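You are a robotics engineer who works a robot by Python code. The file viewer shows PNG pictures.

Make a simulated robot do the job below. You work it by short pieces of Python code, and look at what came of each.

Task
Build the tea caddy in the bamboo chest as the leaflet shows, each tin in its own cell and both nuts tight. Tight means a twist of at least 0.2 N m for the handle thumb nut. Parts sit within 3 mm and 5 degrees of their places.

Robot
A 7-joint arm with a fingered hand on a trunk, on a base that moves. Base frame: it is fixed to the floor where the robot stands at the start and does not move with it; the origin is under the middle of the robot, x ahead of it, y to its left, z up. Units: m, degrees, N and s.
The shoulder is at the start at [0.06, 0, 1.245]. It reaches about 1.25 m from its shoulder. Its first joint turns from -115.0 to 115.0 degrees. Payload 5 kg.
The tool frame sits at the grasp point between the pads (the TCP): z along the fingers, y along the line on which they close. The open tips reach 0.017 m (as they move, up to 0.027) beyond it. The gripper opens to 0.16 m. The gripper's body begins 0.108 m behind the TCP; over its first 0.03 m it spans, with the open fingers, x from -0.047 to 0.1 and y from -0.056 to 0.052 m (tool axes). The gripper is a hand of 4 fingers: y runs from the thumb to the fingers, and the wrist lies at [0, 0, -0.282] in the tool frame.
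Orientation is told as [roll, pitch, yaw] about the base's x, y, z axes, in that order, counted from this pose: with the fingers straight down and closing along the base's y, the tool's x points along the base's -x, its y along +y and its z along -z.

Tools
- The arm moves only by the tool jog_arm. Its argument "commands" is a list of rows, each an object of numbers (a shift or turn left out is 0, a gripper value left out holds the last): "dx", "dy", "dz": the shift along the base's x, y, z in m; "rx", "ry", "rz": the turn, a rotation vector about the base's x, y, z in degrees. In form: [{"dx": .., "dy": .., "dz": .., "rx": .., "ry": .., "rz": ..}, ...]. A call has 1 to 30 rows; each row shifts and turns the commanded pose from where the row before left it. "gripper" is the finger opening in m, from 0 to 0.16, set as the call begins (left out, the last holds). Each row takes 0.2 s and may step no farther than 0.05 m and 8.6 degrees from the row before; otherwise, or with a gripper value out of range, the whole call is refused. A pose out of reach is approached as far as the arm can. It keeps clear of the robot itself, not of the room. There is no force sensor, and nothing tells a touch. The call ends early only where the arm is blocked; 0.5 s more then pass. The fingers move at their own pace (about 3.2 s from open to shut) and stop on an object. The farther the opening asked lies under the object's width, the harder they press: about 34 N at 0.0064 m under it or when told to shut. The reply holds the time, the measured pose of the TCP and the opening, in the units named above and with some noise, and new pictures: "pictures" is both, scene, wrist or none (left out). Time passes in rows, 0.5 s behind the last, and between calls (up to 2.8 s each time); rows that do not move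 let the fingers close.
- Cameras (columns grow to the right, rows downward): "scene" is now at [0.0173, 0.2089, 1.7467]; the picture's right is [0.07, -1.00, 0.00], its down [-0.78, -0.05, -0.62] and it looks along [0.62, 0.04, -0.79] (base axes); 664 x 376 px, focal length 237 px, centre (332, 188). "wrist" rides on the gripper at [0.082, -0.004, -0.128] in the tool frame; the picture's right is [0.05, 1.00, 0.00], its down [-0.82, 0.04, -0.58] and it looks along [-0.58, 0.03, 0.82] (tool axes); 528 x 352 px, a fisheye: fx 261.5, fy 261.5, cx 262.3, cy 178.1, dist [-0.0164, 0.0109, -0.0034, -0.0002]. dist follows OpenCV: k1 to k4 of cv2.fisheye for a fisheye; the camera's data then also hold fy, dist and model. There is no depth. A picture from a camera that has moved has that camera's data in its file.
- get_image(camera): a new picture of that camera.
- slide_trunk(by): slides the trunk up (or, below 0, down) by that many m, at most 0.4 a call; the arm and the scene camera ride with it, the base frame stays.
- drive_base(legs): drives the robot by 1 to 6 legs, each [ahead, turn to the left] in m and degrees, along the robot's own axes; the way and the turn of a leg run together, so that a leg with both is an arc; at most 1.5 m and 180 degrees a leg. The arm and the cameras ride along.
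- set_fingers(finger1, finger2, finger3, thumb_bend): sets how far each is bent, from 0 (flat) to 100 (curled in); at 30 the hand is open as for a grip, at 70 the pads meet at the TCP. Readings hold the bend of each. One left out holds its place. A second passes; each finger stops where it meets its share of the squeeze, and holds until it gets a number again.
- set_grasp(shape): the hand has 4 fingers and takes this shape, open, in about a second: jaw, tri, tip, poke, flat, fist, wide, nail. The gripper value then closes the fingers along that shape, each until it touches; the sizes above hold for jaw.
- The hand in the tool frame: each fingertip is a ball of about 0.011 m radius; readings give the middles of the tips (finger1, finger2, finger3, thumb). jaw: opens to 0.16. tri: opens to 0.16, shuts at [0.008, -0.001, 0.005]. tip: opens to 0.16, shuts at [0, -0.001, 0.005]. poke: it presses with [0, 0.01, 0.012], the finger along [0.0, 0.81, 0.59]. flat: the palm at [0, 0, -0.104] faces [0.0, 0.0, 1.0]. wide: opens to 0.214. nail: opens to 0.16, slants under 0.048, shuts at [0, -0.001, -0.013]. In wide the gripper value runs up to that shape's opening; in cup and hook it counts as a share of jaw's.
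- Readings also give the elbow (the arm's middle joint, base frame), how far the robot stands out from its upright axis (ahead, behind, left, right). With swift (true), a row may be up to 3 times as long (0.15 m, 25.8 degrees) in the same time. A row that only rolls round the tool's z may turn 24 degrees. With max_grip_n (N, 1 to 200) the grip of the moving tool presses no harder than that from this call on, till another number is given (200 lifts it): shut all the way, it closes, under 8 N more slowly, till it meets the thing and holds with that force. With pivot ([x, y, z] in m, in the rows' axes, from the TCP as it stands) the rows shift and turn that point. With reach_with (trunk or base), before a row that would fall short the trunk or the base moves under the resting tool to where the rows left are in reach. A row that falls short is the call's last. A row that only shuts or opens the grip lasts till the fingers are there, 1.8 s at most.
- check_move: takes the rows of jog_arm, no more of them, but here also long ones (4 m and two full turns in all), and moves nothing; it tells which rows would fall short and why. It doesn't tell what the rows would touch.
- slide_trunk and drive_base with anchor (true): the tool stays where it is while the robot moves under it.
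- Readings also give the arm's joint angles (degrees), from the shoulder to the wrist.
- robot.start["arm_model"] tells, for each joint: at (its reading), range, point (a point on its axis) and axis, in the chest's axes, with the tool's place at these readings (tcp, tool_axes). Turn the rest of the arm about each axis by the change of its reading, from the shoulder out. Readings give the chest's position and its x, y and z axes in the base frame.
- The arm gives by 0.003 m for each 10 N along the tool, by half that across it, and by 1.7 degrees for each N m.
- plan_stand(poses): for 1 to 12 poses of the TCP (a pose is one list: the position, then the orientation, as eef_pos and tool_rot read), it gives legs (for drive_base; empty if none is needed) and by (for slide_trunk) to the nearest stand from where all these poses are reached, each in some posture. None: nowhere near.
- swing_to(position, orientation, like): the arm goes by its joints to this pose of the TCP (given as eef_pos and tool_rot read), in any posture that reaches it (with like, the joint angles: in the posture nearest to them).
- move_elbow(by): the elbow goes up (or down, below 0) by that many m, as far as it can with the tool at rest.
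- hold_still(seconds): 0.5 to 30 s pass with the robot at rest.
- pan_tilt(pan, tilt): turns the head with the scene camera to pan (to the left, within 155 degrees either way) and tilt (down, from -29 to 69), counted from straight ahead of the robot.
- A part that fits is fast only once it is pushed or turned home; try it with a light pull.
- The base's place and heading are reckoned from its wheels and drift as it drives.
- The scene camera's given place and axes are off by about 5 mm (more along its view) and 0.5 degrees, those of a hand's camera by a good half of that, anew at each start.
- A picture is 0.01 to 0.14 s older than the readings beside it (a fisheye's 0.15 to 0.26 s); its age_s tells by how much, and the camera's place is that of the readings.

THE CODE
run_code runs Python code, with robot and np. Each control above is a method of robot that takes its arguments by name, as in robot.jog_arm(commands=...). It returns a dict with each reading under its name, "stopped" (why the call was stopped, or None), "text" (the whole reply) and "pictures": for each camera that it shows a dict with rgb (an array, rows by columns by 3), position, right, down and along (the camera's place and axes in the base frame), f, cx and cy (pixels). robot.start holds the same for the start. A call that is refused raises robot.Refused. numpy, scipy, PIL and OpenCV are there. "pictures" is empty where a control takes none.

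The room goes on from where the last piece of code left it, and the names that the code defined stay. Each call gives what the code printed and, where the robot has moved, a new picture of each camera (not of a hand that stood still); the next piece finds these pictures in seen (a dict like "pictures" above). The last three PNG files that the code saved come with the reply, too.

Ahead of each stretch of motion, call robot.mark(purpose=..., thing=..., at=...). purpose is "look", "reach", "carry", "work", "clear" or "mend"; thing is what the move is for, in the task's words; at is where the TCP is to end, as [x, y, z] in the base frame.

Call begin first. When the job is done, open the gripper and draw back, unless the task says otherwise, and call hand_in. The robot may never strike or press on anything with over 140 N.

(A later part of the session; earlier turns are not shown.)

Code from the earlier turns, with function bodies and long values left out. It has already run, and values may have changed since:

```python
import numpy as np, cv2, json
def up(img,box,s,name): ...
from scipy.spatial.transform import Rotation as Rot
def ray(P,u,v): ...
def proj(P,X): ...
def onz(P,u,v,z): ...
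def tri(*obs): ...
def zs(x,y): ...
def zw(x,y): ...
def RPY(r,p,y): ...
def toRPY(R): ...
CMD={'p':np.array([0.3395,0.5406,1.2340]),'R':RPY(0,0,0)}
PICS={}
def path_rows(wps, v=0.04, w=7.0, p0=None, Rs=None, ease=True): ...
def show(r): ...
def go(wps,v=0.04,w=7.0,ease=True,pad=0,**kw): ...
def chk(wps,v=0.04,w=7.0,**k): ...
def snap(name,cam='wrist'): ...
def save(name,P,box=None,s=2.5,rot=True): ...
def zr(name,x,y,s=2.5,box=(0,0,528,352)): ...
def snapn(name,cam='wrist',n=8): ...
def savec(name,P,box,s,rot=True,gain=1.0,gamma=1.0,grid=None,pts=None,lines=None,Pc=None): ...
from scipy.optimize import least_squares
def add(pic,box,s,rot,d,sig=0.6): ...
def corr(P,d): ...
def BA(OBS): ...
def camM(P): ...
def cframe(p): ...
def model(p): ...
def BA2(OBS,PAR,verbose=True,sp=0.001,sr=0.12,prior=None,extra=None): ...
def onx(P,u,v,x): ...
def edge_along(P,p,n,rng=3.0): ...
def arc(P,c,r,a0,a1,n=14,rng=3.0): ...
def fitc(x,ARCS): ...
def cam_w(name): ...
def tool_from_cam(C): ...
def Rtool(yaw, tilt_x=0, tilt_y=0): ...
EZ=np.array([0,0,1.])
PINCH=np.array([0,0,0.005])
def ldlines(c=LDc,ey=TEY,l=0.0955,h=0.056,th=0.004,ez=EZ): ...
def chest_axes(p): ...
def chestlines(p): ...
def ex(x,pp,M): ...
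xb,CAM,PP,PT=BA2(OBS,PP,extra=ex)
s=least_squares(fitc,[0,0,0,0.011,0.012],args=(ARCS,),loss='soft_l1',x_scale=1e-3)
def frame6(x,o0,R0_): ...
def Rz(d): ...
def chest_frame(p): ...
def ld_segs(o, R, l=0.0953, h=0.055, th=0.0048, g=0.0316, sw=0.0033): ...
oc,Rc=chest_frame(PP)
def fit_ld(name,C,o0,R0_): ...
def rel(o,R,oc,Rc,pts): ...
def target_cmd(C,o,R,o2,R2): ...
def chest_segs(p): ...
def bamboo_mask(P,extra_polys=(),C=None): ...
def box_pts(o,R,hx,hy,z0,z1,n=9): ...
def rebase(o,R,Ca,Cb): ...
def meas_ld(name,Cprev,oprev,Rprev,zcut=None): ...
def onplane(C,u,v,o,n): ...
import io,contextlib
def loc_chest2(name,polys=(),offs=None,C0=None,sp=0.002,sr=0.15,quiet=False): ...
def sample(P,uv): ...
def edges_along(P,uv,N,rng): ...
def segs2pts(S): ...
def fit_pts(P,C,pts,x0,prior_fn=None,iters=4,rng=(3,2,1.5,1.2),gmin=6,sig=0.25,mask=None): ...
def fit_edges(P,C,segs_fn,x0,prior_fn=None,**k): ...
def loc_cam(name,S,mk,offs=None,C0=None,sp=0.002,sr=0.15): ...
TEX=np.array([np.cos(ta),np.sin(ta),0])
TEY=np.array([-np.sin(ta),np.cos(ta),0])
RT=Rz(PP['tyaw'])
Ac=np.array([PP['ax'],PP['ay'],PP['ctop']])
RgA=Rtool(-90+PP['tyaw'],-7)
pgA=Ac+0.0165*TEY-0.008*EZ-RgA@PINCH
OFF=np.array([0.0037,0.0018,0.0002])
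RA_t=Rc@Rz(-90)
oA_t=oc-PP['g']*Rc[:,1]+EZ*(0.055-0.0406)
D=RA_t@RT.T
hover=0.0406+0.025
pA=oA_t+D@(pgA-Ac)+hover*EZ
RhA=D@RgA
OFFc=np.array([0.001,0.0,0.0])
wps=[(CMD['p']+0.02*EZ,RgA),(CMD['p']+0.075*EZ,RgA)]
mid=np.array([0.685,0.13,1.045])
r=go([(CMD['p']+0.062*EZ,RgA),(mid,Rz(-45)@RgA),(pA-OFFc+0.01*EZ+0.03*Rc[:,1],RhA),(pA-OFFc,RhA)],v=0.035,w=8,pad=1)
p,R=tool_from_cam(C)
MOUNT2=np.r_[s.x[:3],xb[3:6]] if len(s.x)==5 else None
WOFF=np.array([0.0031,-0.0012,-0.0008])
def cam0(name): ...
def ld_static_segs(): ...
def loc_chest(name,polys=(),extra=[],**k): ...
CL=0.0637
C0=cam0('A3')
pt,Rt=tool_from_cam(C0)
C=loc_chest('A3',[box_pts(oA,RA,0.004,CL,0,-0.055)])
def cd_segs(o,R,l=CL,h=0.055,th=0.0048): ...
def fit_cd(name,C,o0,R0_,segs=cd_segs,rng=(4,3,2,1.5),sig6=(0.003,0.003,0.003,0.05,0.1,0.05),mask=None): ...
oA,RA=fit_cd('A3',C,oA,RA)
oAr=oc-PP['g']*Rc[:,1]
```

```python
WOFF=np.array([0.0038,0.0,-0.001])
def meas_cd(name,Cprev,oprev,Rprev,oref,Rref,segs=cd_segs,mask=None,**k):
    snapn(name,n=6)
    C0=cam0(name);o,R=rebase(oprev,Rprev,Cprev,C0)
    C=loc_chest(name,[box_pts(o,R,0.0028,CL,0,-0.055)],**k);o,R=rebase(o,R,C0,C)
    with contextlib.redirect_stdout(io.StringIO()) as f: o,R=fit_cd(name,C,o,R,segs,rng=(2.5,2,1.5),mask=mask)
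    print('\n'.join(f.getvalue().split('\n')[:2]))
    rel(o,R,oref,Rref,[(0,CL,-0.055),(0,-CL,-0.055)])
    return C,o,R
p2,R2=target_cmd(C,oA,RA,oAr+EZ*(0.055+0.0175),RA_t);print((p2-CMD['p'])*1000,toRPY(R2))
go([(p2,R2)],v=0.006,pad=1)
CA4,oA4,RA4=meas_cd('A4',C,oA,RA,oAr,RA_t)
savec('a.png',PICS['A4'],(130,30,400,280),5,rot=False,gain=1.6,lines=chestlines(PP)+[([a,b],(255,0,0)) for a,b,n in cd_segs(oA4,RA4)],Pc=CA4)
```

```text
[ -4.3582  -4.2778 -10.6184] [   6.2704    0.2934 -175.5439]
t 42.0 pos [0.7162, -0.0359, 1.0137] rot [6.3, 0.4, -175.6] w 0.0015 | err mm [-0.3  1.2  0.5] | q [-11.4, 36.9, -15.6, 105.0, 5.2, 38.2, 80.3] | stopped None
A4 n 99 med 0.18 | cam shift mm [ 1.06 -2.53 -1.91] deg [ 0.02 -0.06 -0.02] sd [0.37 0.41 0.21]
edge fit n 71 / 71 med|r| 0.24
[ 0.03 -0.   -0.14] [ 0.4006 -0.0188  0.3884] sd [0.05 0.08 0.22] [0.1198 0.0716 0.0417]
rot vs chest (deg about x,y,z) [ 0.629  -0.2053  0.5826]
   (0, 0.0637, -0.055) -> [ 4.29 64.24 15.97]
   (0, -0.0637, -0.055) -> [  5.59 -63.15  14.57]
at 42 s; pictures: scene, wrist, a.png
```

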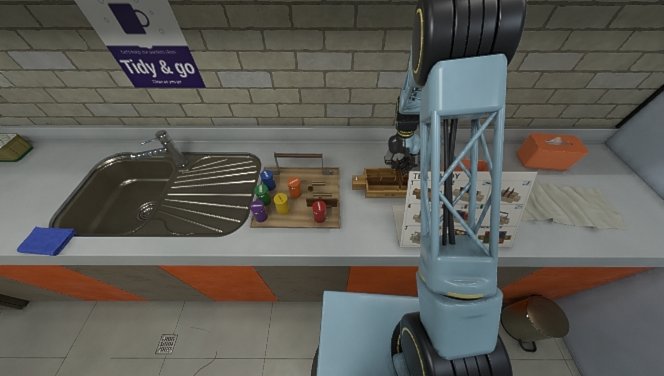

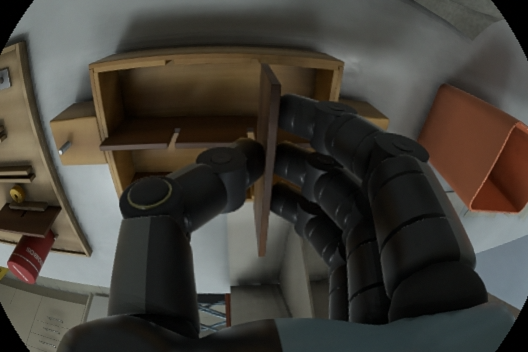

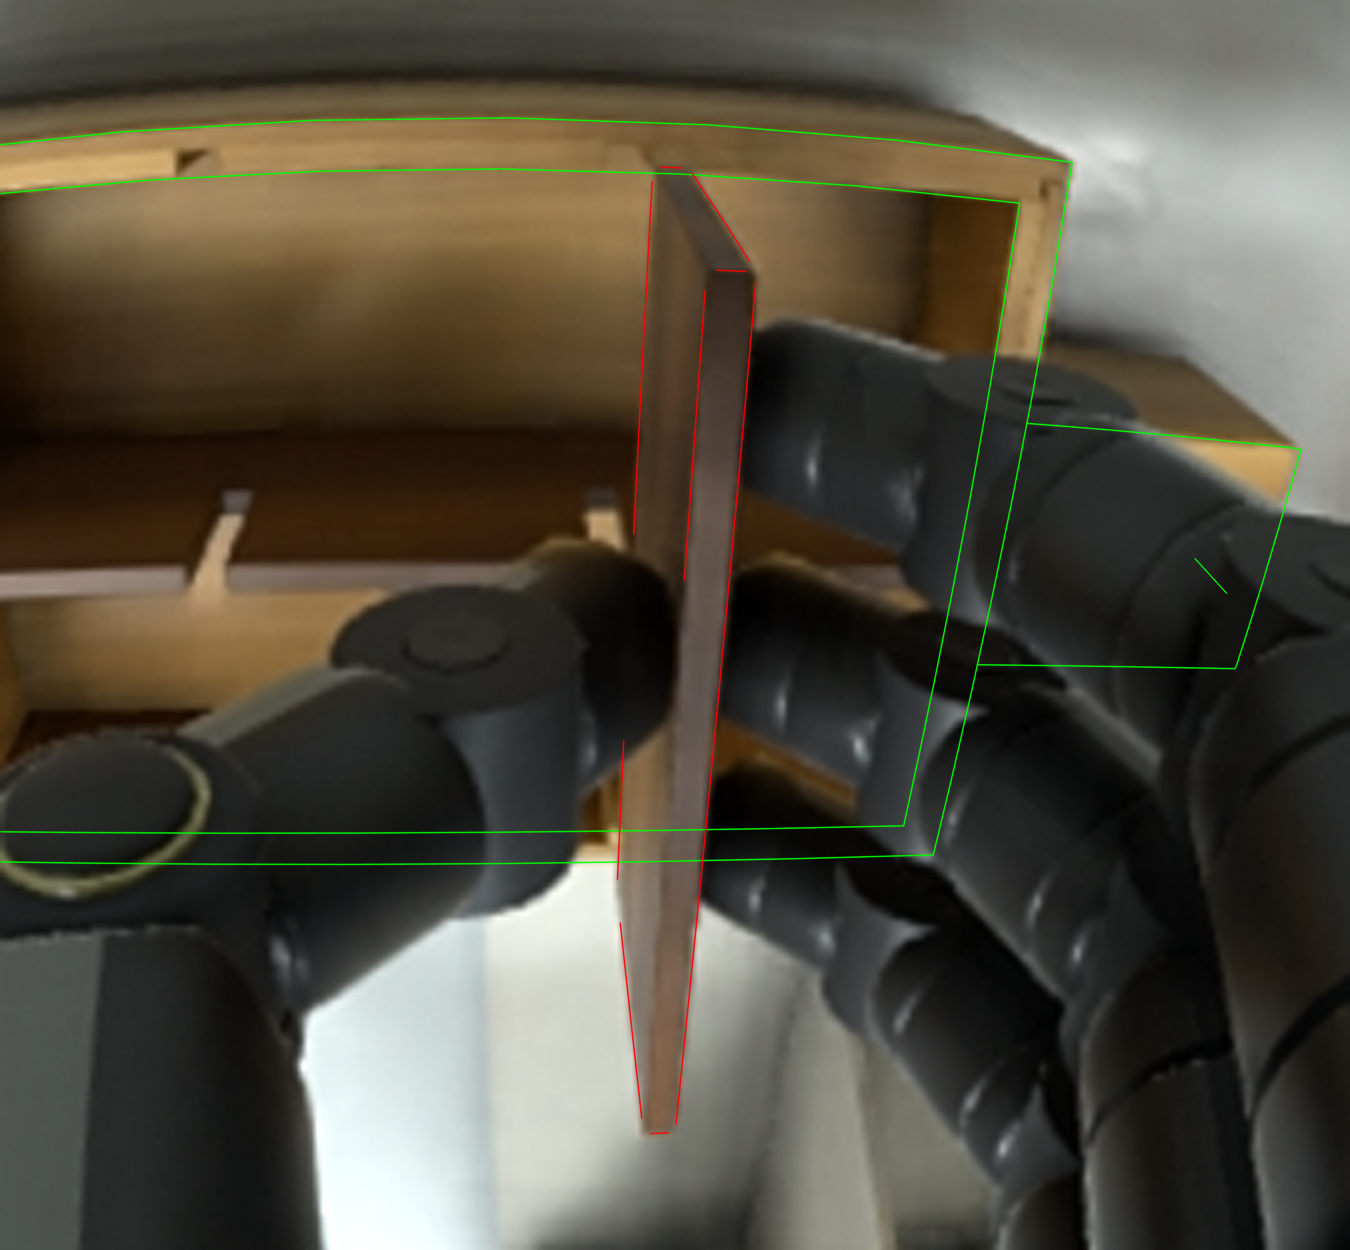

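```python
AM=robot.start['arm_model']
def FK(q):
    T=np.eye(4);axes=[];pts=[]
    for j in range(7):
        a=T[:3,:3]@np.array(AM['axis'][j]);p=T[:3,:3]@np.array(AM['point'][j])+T[:3,3];axes.append(a);pts.append(p)
        R=Rot.from_rotvec(np.radians(q[j]-AM['at'][j])*a/np.linalg.norm(a)).as_matrix();M=np.eye(4);M[:3,:3]=R;M[:3,3]=p-R@p;T=M@T
    p=T[:3,:3]@np.array(AM['tcp'])+T[:3,3];R=T[:3,:3]@np.array(AM['tool_axes']).T
    J=np.array([np.r_[np.cross(a,p-c),a] for a,c in zip(axes,pts)]).T
    return p+np.array([0,0,1.2453]),R,J
for n in ('ld1','ld2','ld4','ld5','ld6','ld7','ld8','ld9','ld10','A3','A4'):
    p,R=tool_from_cam(CAM[n]);rd=PICS[n]['reading'];pc,Rc_=PICS[n]['cmd'];pg_,Rg_=tool_from_cam(cam0(n));pf,Rf,J=FK(rd['joint angles'])
    print(n.ljust(5),'true-cmd',np.round((p-pc-WOFF)*1000,1),np.round(np.degrees(Rot.from_matrix(R@Rc_.T).as_rotvec()),2),'givencam-cmd',np.round((pg_-pc-WOFF)*1000,1),np.round(np.degrees(Rot.from_matrix(Rg_@Rc_.T).as_rotvec()),2),'read-cmd',np.round((rd['eef_pos']-pc)*1000,1),'fk-cmd',np.round((pf-pc)*1000,1),rd['joint angles'])
print(np.round(J*np.radians(1)*1000,1)[:3]);print(np.round(J[3:],2))
```

```text
ld1   true-cmd [ 1.6 -0.1  1.6] [0.09 0.02 0.03] givencam-cmd [ 1.8 -0.9  1.1] [0.1 0.  0.1] read-cmd [-0.8  1.5  1.9] fk-cmd [0.2 0.1 2.1] [-20.0, 37.0, 11.1, 95.6, -8.7, 48.2, 32.3]
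ld2   true-cmd [-0.4 -0.7  1.3] [-0.11 -0.06 -0.01] givencam-cmd [-0.5 -0.4  1.1] [-0.07 -0.11 -0.05] read-cmd [-0.4  0.7  0.7] fk-cmd [-0.5  0.8  2.3] [-28.1, 38.9, 3.0, 105.3, -16.8, 26.1, 41.7]
ld4   true-cmd [0.1 0.2 0.8] [-0.04 -0.07 -0.01] givencam-cmd [-0.4  0.1  0.8] [-0.08 -0.06 -0.03] read-cmd [-0.6  0.1  1.2] fk-cmd [-0.5  0.4  2.4] [-27.3, 35.4, 3.9, 104.8, -15.5, 30.1, 40.1]
ld5   true-cmd [-0.3  1.   0.5] [ 0.05 -0.08  0.35] givencam-cmd [-0.5 -0.4  1.4] [ 0.08 -0.16  0.13] read-cmd [-0.6  0.3  0.8] fk-cmd [-0.7  0.4  1.7] [9.4, 30.1, 12.3, 116.2, -14.0, 22.8, 9.4]
ld6   true-cmd [-0.2 -1.7  0.3] [-0.05 -0.21  0.08] givencam-cmd [ 0.4 -1.6  1.6] [-0.14 -0.28  0.04] read-cmd [-0.3  0.5  0.8] fk-cmd [-0.9  0.4  1.6] [7.9, 33.1, 10.8, 115.0, -14.7, 22.8, 10.5]
ld7   true-cmd [-0.2 -1.2  0.7] [-0.15 -0.04  0.23] givencam-cmd [-0.1  0.2  0.1] [-0.19 -0.07  0.1 ] read-cmd [-0.3 -0.1  0.4] fk-cmd [-0.5  0.7  2. ] [7.7, 33.5, 10.9, 114.6, -14.7, 23.3, 10.3]
ld8   true-cmd [ 0.2 -2.2  2.7] [0.2  0.02 0.28] givencam-cmd [ 1.1 -0.7  3.3] [ 0.23 -0.17  0.15] read-cmd [-0.8 -0.5  3.2] fk-cmd [-0.3  0.1  3. ] [8.0, 34.1, 11.0, 114.6, -14.6, 22.7, 10.1]
ld9   true-cmd [ 0.  -1.1 -0.1] [0.2  0.09 0.22] givencam-cmd [1.  0.2 1. ] [-0.05  0.06  0.17] read-cmd [-1.2  1.6  1.6] fk-cmd [0.  0.4 1.9] [3.7, 34.2, 7.3, 114.6, -16.8, 22.5, 13.3]
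ld10  true-cmd [ 0.2 -0.7  2.7] [-0.23 -0.29  0.23] givencam-cmd [-0.5  1.1  4.2] [-0.03 -0.37  0.19] read-cmd [0.4 1.2 2.4] fk-cmd [-0.4  0.9  3.3] [2.6, 37.4, 5.9, 114.6, -17.5, 19.3, 14.1]
A3    true-cmd [0.3 2.3 1.6] [ 0.21  0.07 -0.01] givencam-cmd [-0.5 -0.5  1.5] [0.01 0.12 0.11] read-cmd [-1.   1.2  1.6] fk-cmd [0.4 1.  1.9] [-12.7, 36.7, -16.6, 103.6, 4.6, 40.5, 82.3]
A4    true-cmd [ 0.5 -2.4 -0.4] [ 0.03 -0.17  0.19] givencam-cmd [-0.7  0.   1.6] [ 0.01 -0.1   0.21] read-cmd [-0.3  1.2  0.5] fk-cmd [-0.2  1.5  0.5] [-11.4, 36.9, -15.6, 105.0, 5.2, 38.2, 80.3]
[[ -0.6  -4.    0.  -10.7   0.3  -4.9   0. ]
 [-11.5  -0.8  11.5  -0.7   3.    0.4   0. ]
 [ -0.  -11.1  -1.7  -5.7  -0.3  -0.1  -0. ]]
[[ 0.   -0.2   0.59  0.02  0.63  0.09  0.02]
 [ 0.    0.98  0.12  0.99 -0.14  0.99 -0.11]
 [-1.    0.    0.8  -0.16 -0.77 -0.1  -0.99]]
at 42 s; pictures: none, as the robot has not moved
```

```python
def step_to(C,o,R,o2,R2,gain=1.0,rgain=0.6,v=0.0015,zfull=True,pivot=None):
    # move the held part toward (o2,R2); pivot: point of the part (own frame) whose place matters most
    pv=np.zeros(3) if pivot is None else np.array(pivot)
    a=o+R@pv;b=o2+R2@pv;d=b-a;d[:2]*=gain
    D=Rot.from_rotvec(rgain*Rot.from_matrix(R2@R.T).as_rotvec()).as_matrix()
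    pt,Rt=tool_from_cam(C);p2=CMD['p']+(a+d+D@(pt-a)-pt)
    print('step mm',np.round((p2-CMD['p'])*1000,2))
    return go([(p2,D@CMD['R'])],v=v,w=0.5,pad=1)
step_to(CA4,oA4,RA4,oAr+EZ*(0.055+0.0155),RA_t,gain=0.9,pivot=(0,0,-0.055))
CA5,oA5,RA5=meas_cd('A5',CA4,oA4,RA4,oAr,RA_t)
savec('a.png',PICS['A5'],(220,40,320,270),6,rot=False,gain=1.6)
```

```text
step mm [-0.43  4.23  0.13]
t 43.0 pos [0.7177, -0.0319, 1.0136] rot [6.2, -0.1, -175.9] w 0.0015 | err mm [1.7 1.  0.3] | q [-11.9, 37.1, -15.8, 104.6, 5.3, 39.0, 81.1] | stopped None
A5 n 96 med 0.23 | cam shift mm [ 1.57 -2.4  -1.57] deg [-0.1  -0.05  0.01] sd [0.36 0.37 0.2 ]
edge fit n 71 / 71 med|r| 0.24
[-0.04  0.06  0.19] [ 0.0642 -0.0717  0.0087] sd [0.06 0.1  0.25] [0.1386 0.0722 0.044 ]
rot vs chest (deg about x,y,z) [ 0.0658 -0.3512  0.0193]
   (0, 0.0637, -0.055) -> [ 0.66 63.79 15.76]
   (0, -0.0637, -0.055) -> [  0.7  -63.61  15.62]
at 43 s; pictures: scene, wrist, a.png
```

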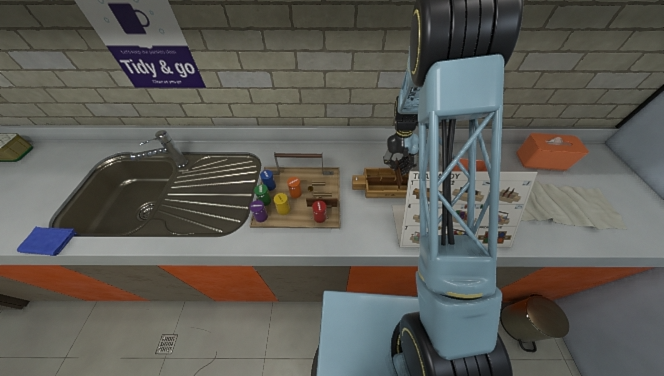

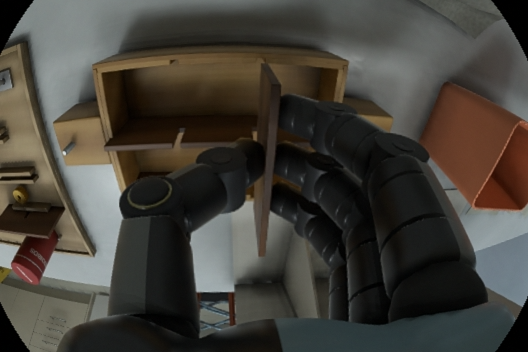

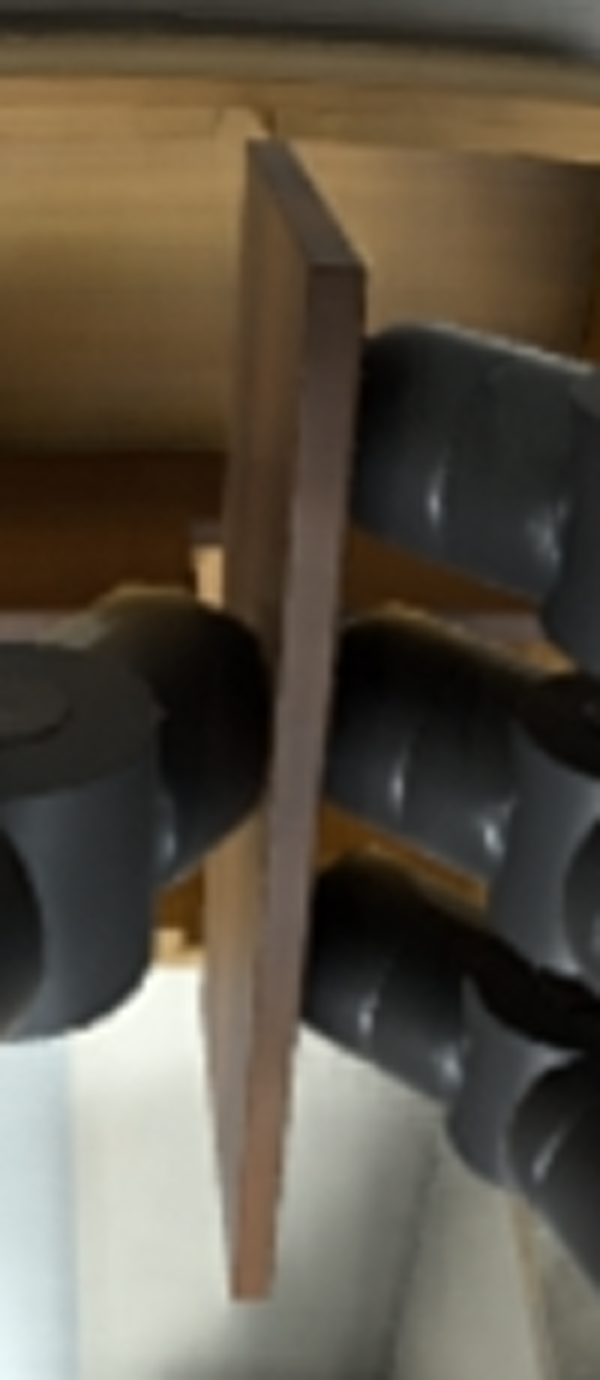

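```python
robot.mark(purpose='work',thing='cross divider',at=list(map(float,CMD['p']-0.056*EZ)))
step_to(CA5,oA5,RA5,oAr+EZ*(0.055+0.003)+0.0001*Rc[:,1],RA_t,gain=1.0,pivot=(0,0,-0.055),v=0.003)
CA6,oA6,RA6=meas_cd('A6',CA5,oA5,RA5,oAr,RA_t)
savec('a.png',PICS['A6'],(220,40,320,270),6,rot=False,gain=1.6)
```

```text
step mm [ -0.09   0.59 -12.71]
t 44.6 pos [0.7168, -0.0295, 1.0009] rot [6.2, -0.1, -175.9] w 0.0015 | err mm [0.9 2.8 0.3] | q [-11.8, 38.1, -15.6, 104.7, 5.6, 37.9, 81.0] | stopped None
A6 n 95 med 0.24 | cam shift mm [ 0.54 -3.4  -1.26] deg [ 0.05  0.07 -0.07] sd [0.33 0.37 0.19]
edge fit n 70 / 71 med|r| 0.23
[-0.03  0.04  0.08] [ 0.0322  0.047  -0.0114] sd [0.05 0.08 0.22] [0.1143 0.0762 0.0408]
rot vs chest (deg about x,y,z) [ 0.1914 -0.2401 -0.0031]
   (0, 0.0637, -0.055) -> [-0.36 63.25  4.2 ]
   (0, -0.0637, -0.055) -> [ -0.36 -64.15   3.77]
at 45 s; pictures: scene, wrist, a.png
```

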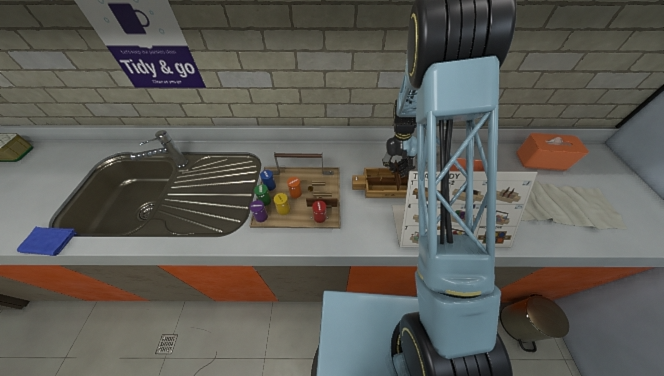

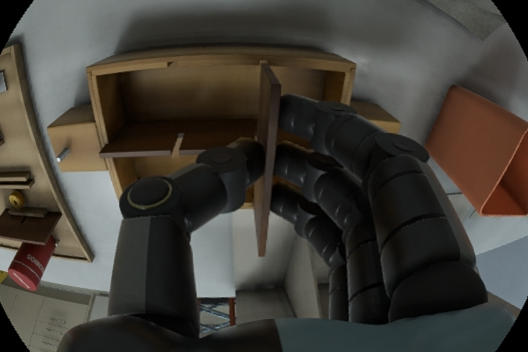

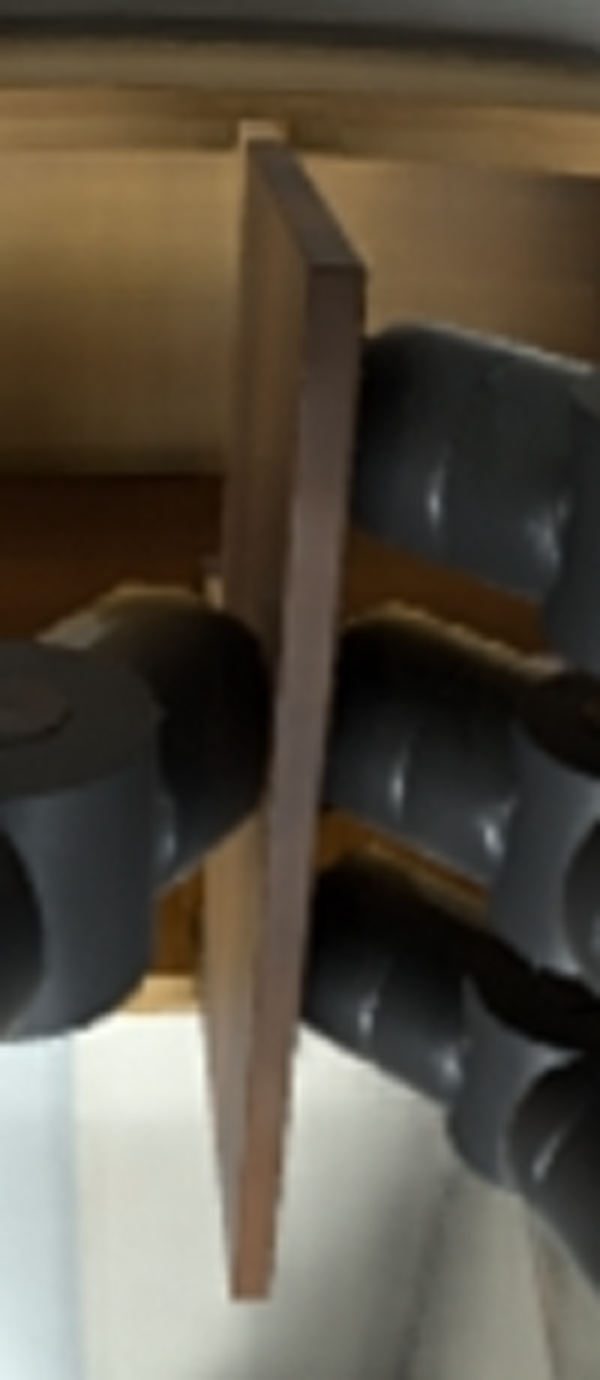

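```python
go([(CMD['p']+0.0004*Rc[:,0]-0.0001*Rc[:,1]-0.002*EZ,None),(CMD['p']+0.0004*Rc[:,0]-0.0001*Rc[:,1]-0.009*EZ,None)],v=0.002,ease=False,pad=1)
CA7,oA7,RA7=meas_cd('A7',CA6,oA6,RA6,oAr,RA_t)
savec('a.png',PICS['A7'],(220,40,320,270),6,rot=False,gain=1.6)
```

```text
t 45.9 pos [0.7166, -0.0305, 0.9918] rot [6.2, -0.1, -175.9] w 0.0015 | err mm [0.2 1.9 0.2] | q [-11.7, 38.8, -15.4, 104.8, 5.8, 37.1, 81.0] | stopped None
A7 n 81 med 0.28 | cam shift mm [ 1.28 -1.15 -0.26] deg [-0.22 -0.03 -0.02] sd [0.32 0.4  0.24]
edge fit n 69 / 71 med|r| 0.24
[-0.06  0.1   0.18] [ 0.1026 -0.3458 -0.0281] sd [0.05 0.08 0.21] [0.1105 0.0738 0.0403]
rot vs chest (deg about x,y,z) [ 0.256  -0.834   0.0491]
   (0, 0.0637, -0.055) -> [-1.25 64.41 -4.79]
   (0, -0.0637, -0.055) -> [ -1.14 -62.98  -5.35]
at 46 s; pictures: scene, wrist, a.png
```

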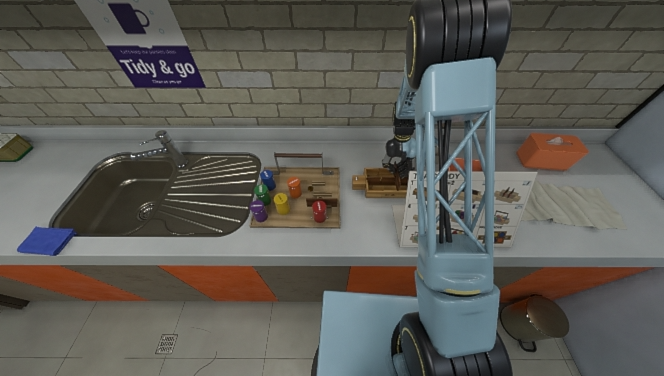

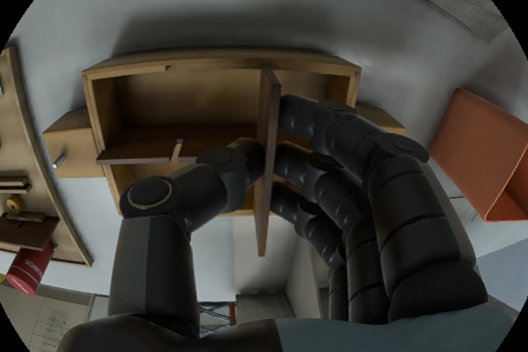

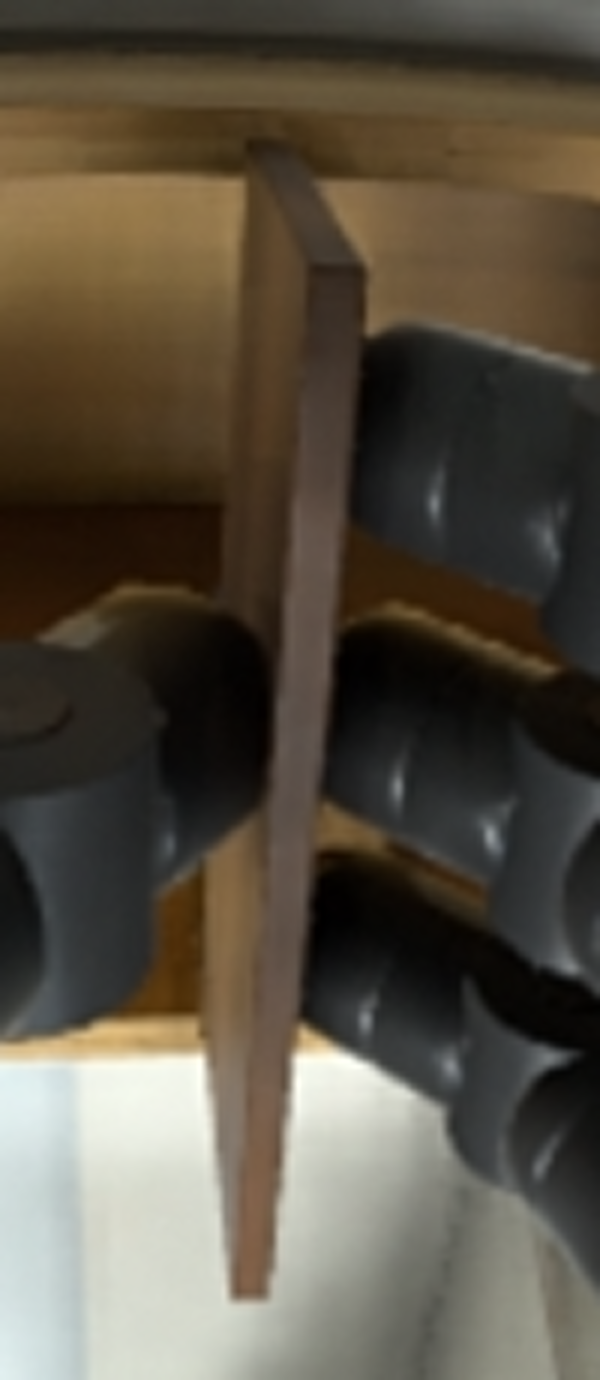

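```python
r=go([(CMD['p']-0.014*EZ-0.0004*Rc[:,1],None)],v=0.004,ease=False)
if r['eef_pos'][2]-CMD['p'][2]<0.003:
    r=go([(CMD['p']-0.024*EZ,None)],v=0.005,ease=False,pad=1)
CA8,oA8,RA8=meas_cd('A8',CA7,oA7,RA7,oAr,RA_t)
savec('a.png',PICS['A8'],(20,30,420,300),3.8,rot=False,gain=1.6,lines=chestlines(PP),Pc=CA8)
```

```text
t 47.0 pos [0.7156, -0.0301, 0.9783] rot [6.2, -0.1, -175.9] w 0.0015 | err mm [-0.8  2.7  0.7] | q [-11.5, 40.1, -15.2, 104.8, 6.1, 35.9, 80.8] | stopped None
t 48.3 pos [0.7166, -0.0311, 0.9569] rot [6.2, 0.0, -175.9] w 0.0017 | err mm [0.2 1.7 3.3] | q [-11.2, 42.0, -14.8, 104.8, 6.6, 34.0, 80.6] | stopped None
A8 n 106 med 0.3 | cam shift mm [ 0.91 -2.3   0.62] deg [-0.1   0.06 -0.12] sd [0.14 0.27 0.16]
edge fit n 60 / 71 med|r| 0.25
[-0.69  1.62  3.46] [ 1.9896 -0.108   0.1632] sd [0.05 0.08 0.21] [0.104  0.1018 0.0435]
rot vs chest (deg about x,y,z) [ 2.2227 -0.785   0.1385]
   (0, 0.0637, -0.055) -> [ -0.85  67.91 -33.34]
   (0, -0.0637, -0.055) -> [ -0.51 -59.4  -38.28]
at 48 s; pictures: scene, wrist, a.png
```

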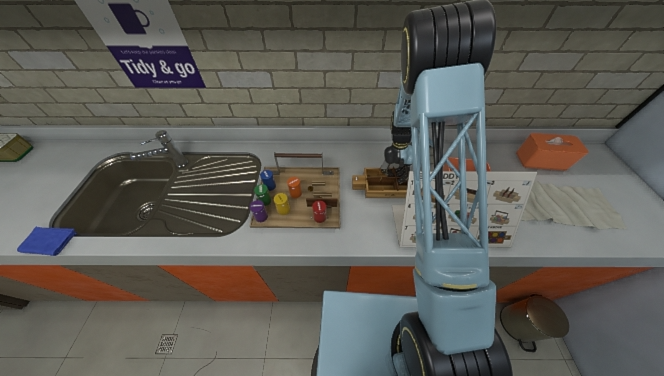

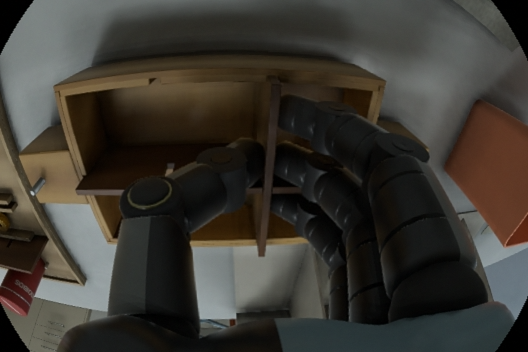

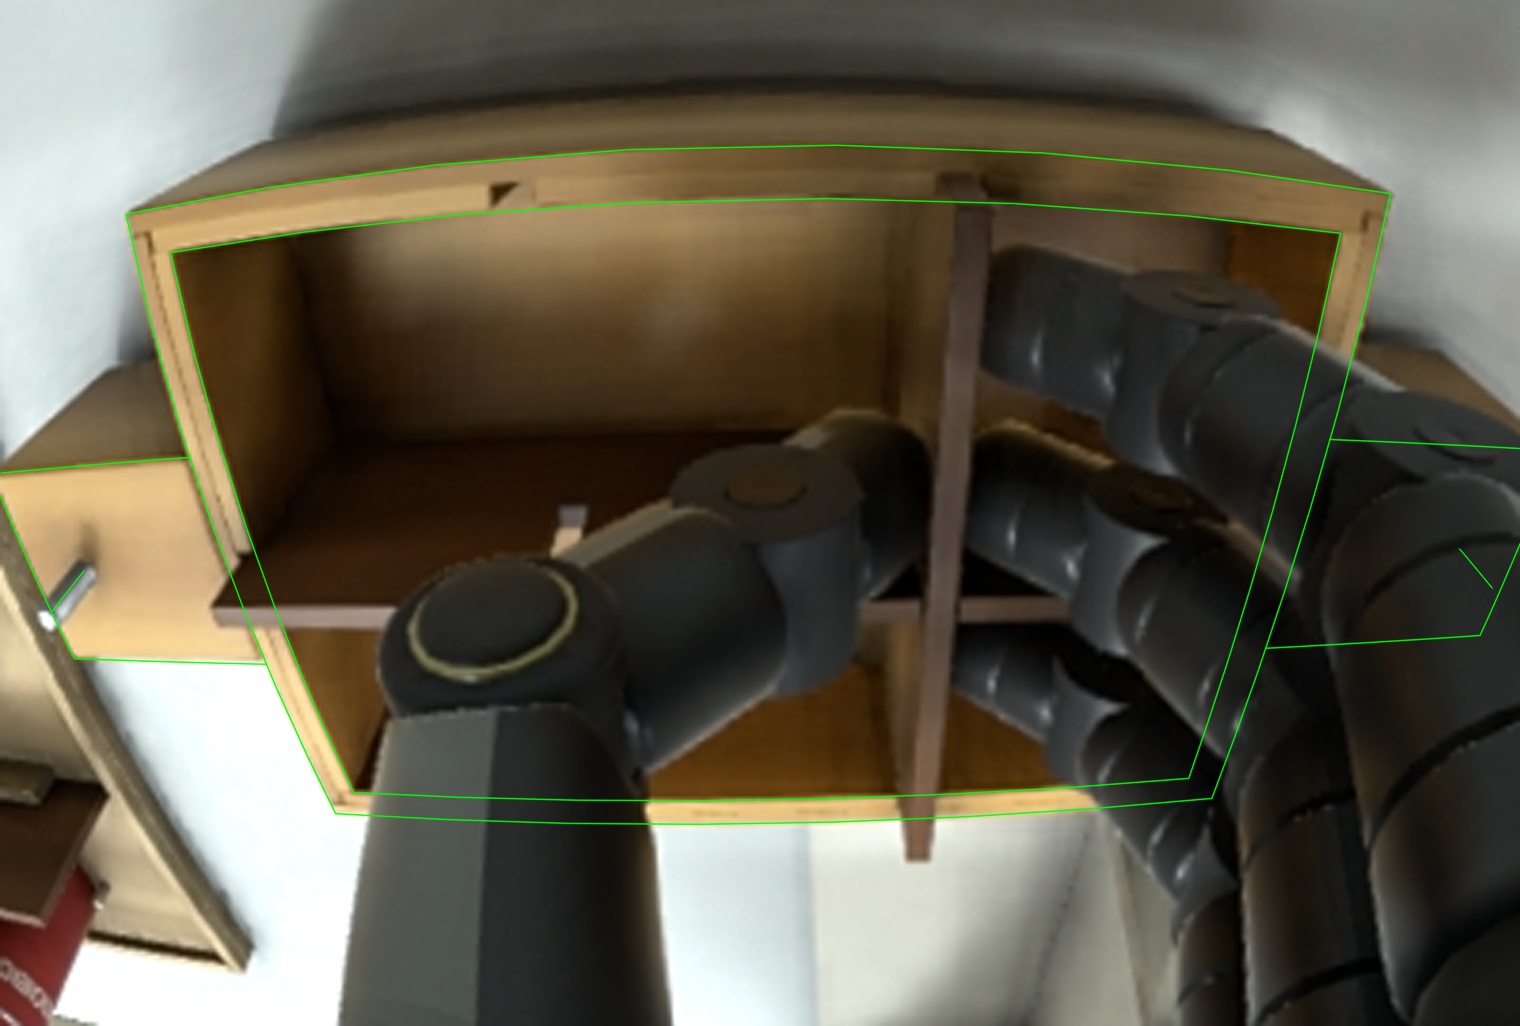

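```python
print('leaflet TL',tri((CAM['S1'],240+1357/8,135+289/8),(CAM['chest1'],528-850/2.5,352-178/2.5),(cam0('leaf2'),528-88/3,352-203/3)))
robot.mark(purpose='clear',thing='cross divider',at=list(map(float,CMD['p']+0.06*EZ)))
r=robot.jog_arm(commands=[dict(dx=0.0)],gripper=0.016);show(r)
Bc=np.array([PP['bx'],PP['by'],PP['ctop']])
RgB=Rtool(-90+PP['tyaw'],-3,8);print('tool x',RgB[:,0],'tool z',RgB[:,2])
pgB=Bc-0.031*TEY-0.009*EZ-RgB@PINCH
go([(CMD['p']+0.06*EZ,None)],v=0.025)
snapn('A9',n=6)
C=loc_chest('A9')
def div_lines():
    top=oc+EZ*0.0144
    return [(l,(255,0,0)) for l in [ldlines(top,Rc[:,1],0.0953,0,0.0048)[0],ldlines(top,Rc[:,1],0.0953,0,0.0048)[1]]+ldlines(top-PP['g']*Rc[:,1],Rc[:,0],CL,0,0.0048)+ldlines(top+PP['g']*Rc[:,1],Rc[:,0],CL,0,0.0048)]
savec('a.png',PICS['A9'],(40,30,400,280),4.2,rot=False,gain=1.6,lines=chestlines(PP)+div_lines(),Pc=C)
```

```text
leaflet TL (array([ 0.5593, -0.0216,  1.1626]), [0.0004, 0.0011, 0.0008])
t 49.7 pos [0.7163, -0.0307, 0.9543] rot [6.1, -0.1, -176.0] w 0.0205 | err mm [-0.1  2.1  0.7] | q [-11.1, 42.1, -14.7, 104.8, 6.7, 33.9, 80.6] | stopped None
tool x [-0.0514  0.9889  0.1392] tool z [ 0.045   0.1415 -0.9889]
t 50.8 pos [0.7164, -0.0328, 1.0141] rot [6.2, 0.0, -176.0] w 0.0172 | err mm [ 0.  -0.   0.5] | q [-12.2, 37.1, -16.2, 104.5, 5.7, 39.1, 80.7] | stopped None
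A9 n 105 med 0.24 | cam shift mm [ 0.73 -2.9  -0.12] deg [ 0.03 -0.06  0.06] sd [0.3  0.35 0.21]
at 51 s; pictures: scene, wrist, a.png
```

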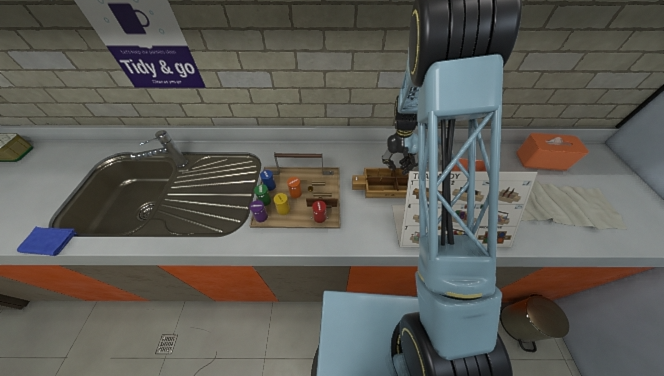

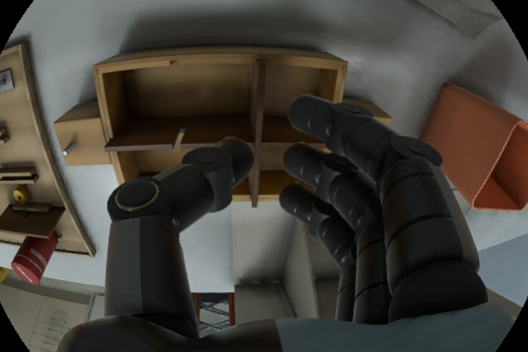

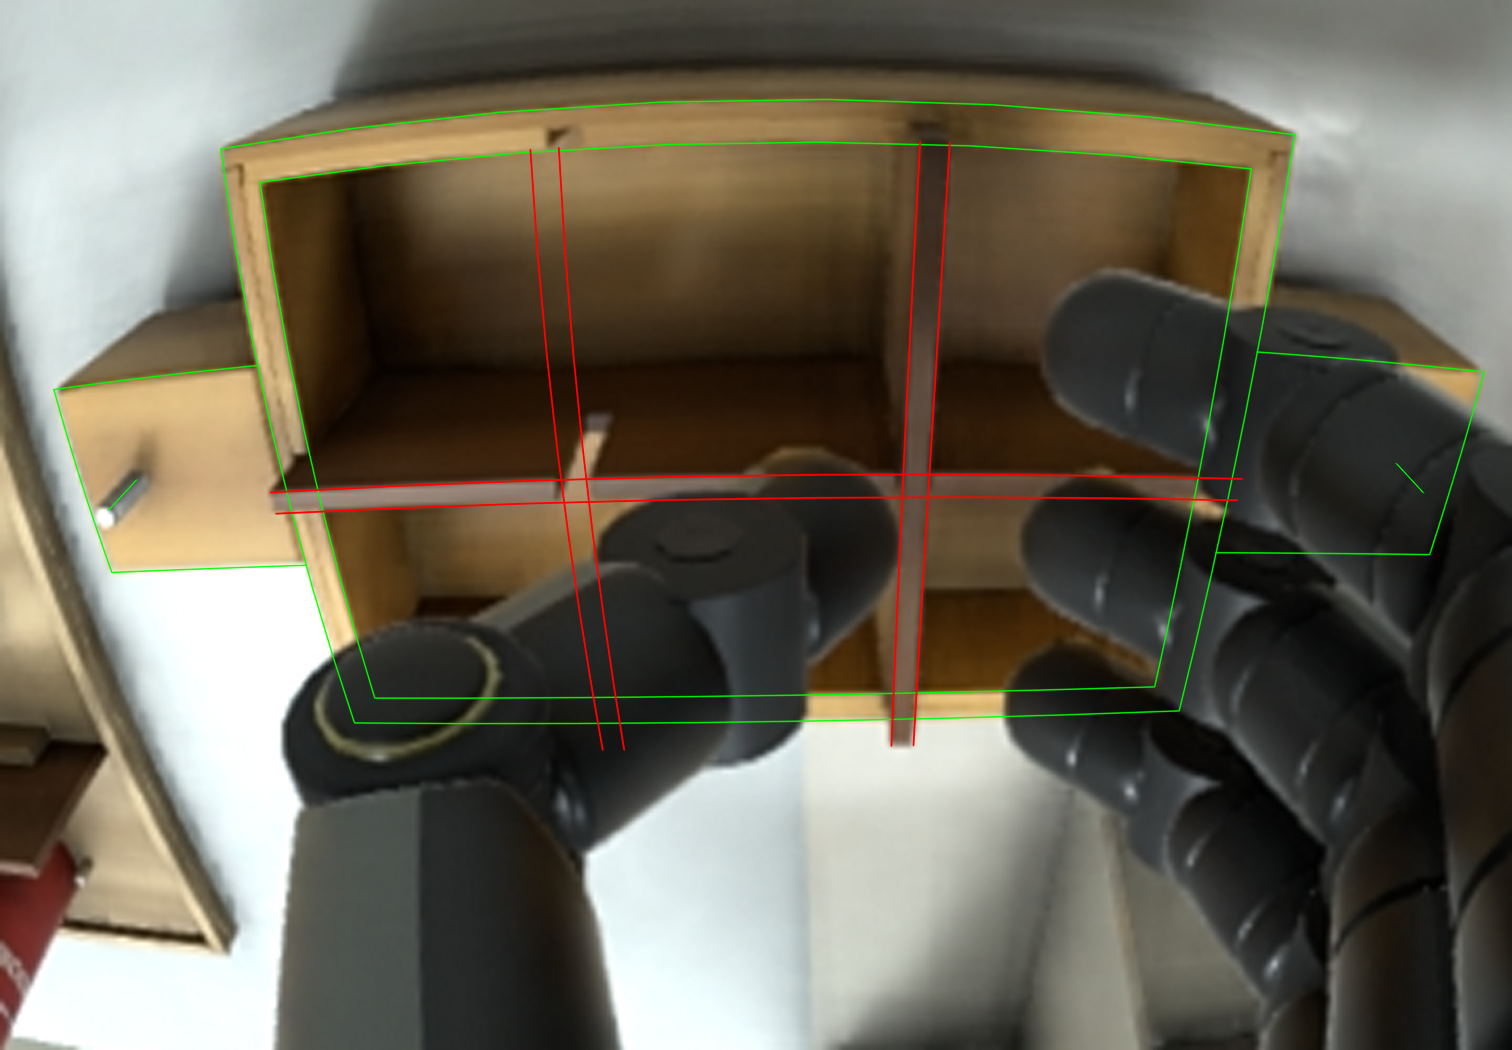

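```python
OFF=np.array([0.0038,0.001,0.0])
robot.mark(purpose='reach',thing='cross divider',at=list(map(float,pgB-OFF)))
go([(np.array([0.665,0.11,1.03]),Rz(-40)@RgB),(pgB-OFF+0.065*EZ-0.012*TEY+0.012*TEX,RgB),(pgB-OFF+0.028*EZ+0.001*TEX,RgB)],v=0.035,w=8,pad=1)
snapn('B1')
C=cam0('B1');p,R=tool_from_cam(C);print(p,toRPY(R),p-CMD['p'])
def circle(c,r,n=24,R=np.eye(3)):
    a=np.linspace(0,2*np.pi,n+1);return [np.array(c)+R@np.array([r*np.cos(t),r*np.sin(t),0]) for t in a]
savec('a.png',PICS['B1'],(60,0,440,300),3.8,rot=False,gain=1.3,lines=ldlines(Bc,TEY,0.0639,0.055,0.0048)+[circle(PT['red'],0.0255),circle(PT['nut1'],0.012),circle(PT['nut2'],0.012)],Pc=C)
```

```text
t 54.0 pos [0.5711, 0.2467, 0.987] rot [3.3, 8.1, -86.8] w 0.0172 | err mm [1.6 1.5 2. ] | q [-8.5, 31.3, 16.9, 122.6, -6.0, 21.6, 25.0] | stopped None
[0.5738 0.2464 0.9849] [  3.3112   7.8436 -86.7054] [ 0.0044  0.0012 -0.    ]
at 54 s; pictures: scene, wrist, a.png
```

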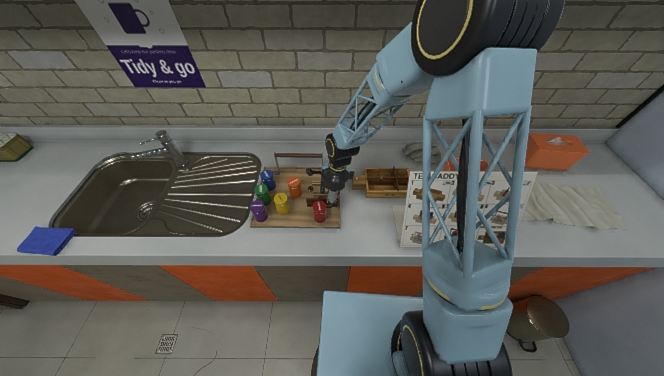

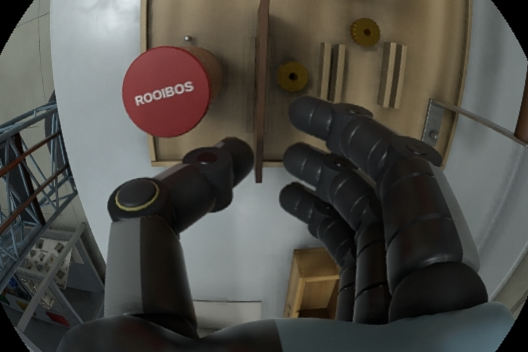

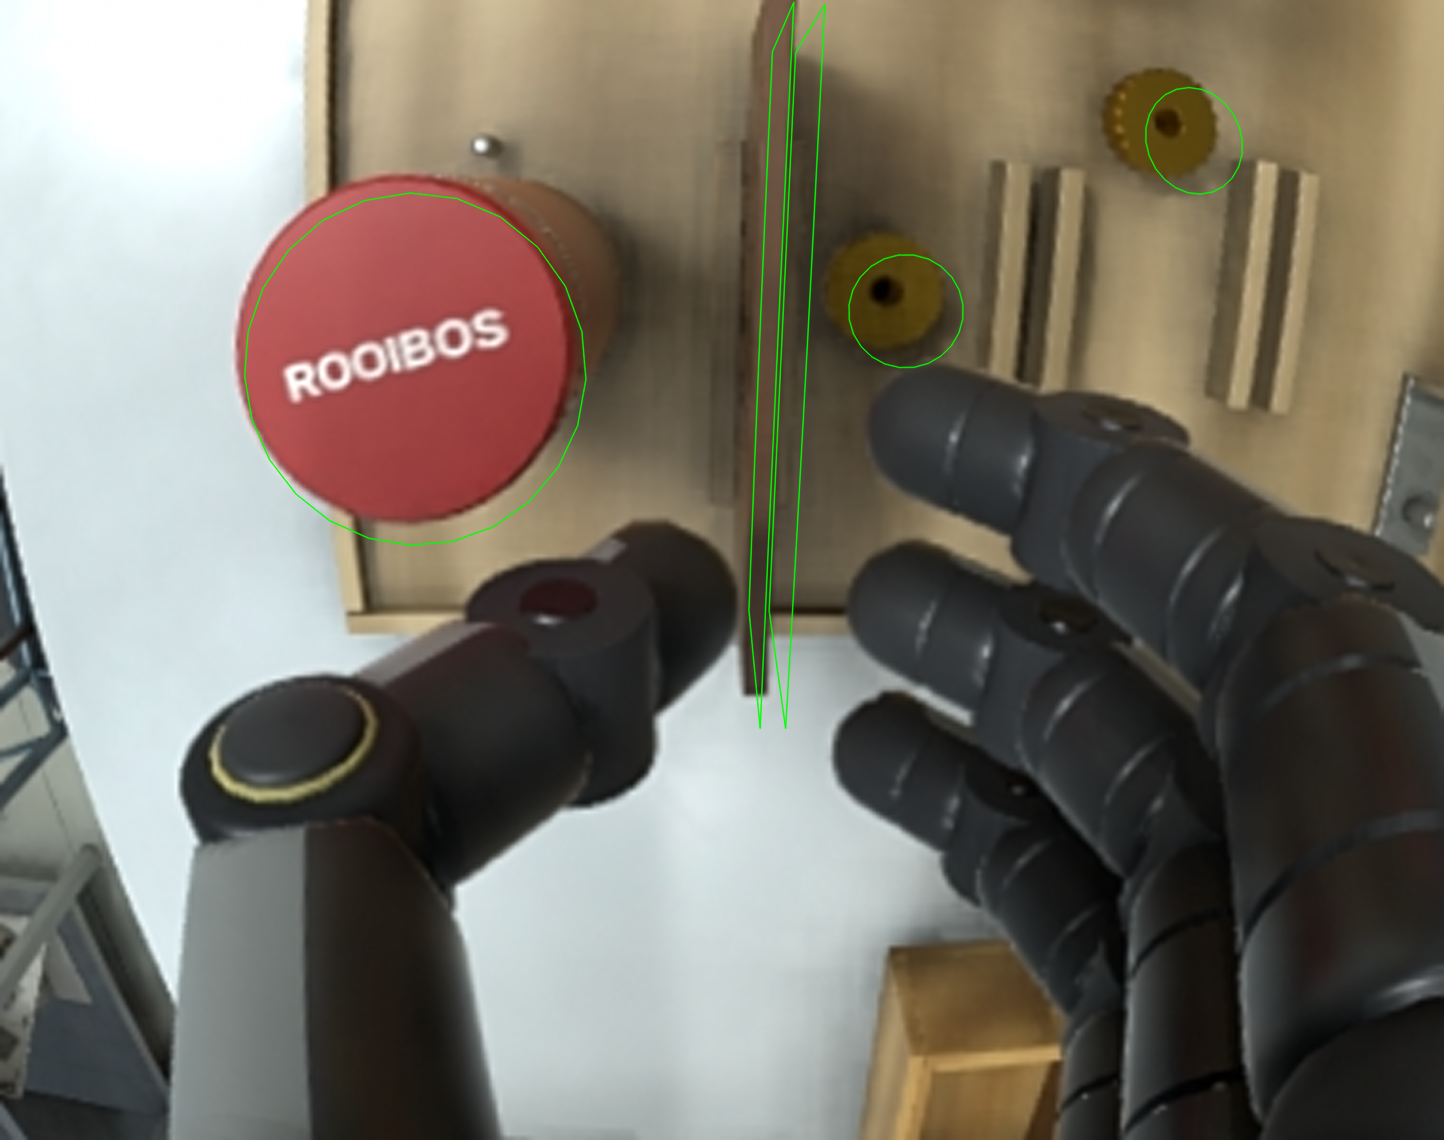

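```python
def pnp(name,obs,sp=0.004,sr=0.2,C0=None):
    C0=cam0(name) if C0 is None else C0;cp=np.array(C0['position'])
    X=np.array([o[0] for o in obs]);U=np.array([o[1] for o in obs])
    def mk(x):
        C=dict(C0);C['position']=cp+x[:3];C['right'],C['down'],C['along']=(Rot.from_rotvec(x[3:]).as_matrix()@camM(C0)).T;return C
    s=least_squares(lambda x:np.r_[((proj(mk(x),X)-U)/0.5).ravel(),x[:3]/sp,x[3:]/np.radians(sr)],np.zeros(6),x_scale=1e-3,loss='soft_l1')
    C=mk(s.x);print('pnp shift',np.round(s.x[:3]*1000,2),np.round(np.degrees(s.x[3:]),2),'res',np.round(proj(C,X)-U,1).tolist());return C
f=lambda x,y:(60+x/3.8,y/3.8)
C=pnp('B1',[(PT['nut1'],f(885,290)),(PT['nut2'],f(1167,122)),(PT['B_TR'],f(755,695)),(PT['LbBF'],f(890,950)),(PT['LbTF'],f(915,1063)),(PT['trFR'],f(347,633))])
snapn('S3','scene',12)
d=np.abs(PICS['S3']['rgb']/PICS['S3']['rgb'][200:225,345:390].mean()-PICS['S1']['rgb']/PICS['S1']['rgb'][200:225,345:390].mean())
for nm,(x0,y0,x1,y1) in dict(trayL=(246,165,305,232),trayF=(280,220,345,232),sink=(190,150,245,235),chest=(356,166,404,200)).items():
    a=cv2.cvtColor(PICS['S1']['rgb'][y0:y1,x0:x1].astype(np.float32),cv2.COLOR_RGB2GRAY);b=cv2.cvtColor(PICS['S3']['rgb'][y0:y1,x0:x1].astype(np.float32),cv2.COLOR_RGB2GRAY)
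    print(nm,cv2.findTransformECC(a,b,np.eye(2,3,dtype=np.float32),cv2.MOTION_TRANSLATION)[1][:,2])
print(PICS['S1']['position'],PICS['S3']['position'],PICS['S1']['along'],PICS['S3']['along'])
savec('a.png',PICS['S3'],(240,135,420,240),8,rot=False)
```

```text
pnp shift [ 4.15 -3.82  5.22] [ 0.18 -0.05  0.1 ] res [[-0.4, 0.6], [0.5, 0.6], [-1.4, 1.1], [42.6, -37.3], [49.1, -40.7], [-0.5, -0.8]]
trayL [0.134  0.0017]
trayF [ 0.0295 -0.0172]
sink [ 0.1081 -0.0853]
chest [-0.0803  0.8325]
[0.0171 0.2085 1.7468] [0.0177 0.2081 1.7469] [ 0.6163  0.0414 -0.7864] [ 0.6161  0.0414 -0.7866]
at 54 s; pictures: a.png
```

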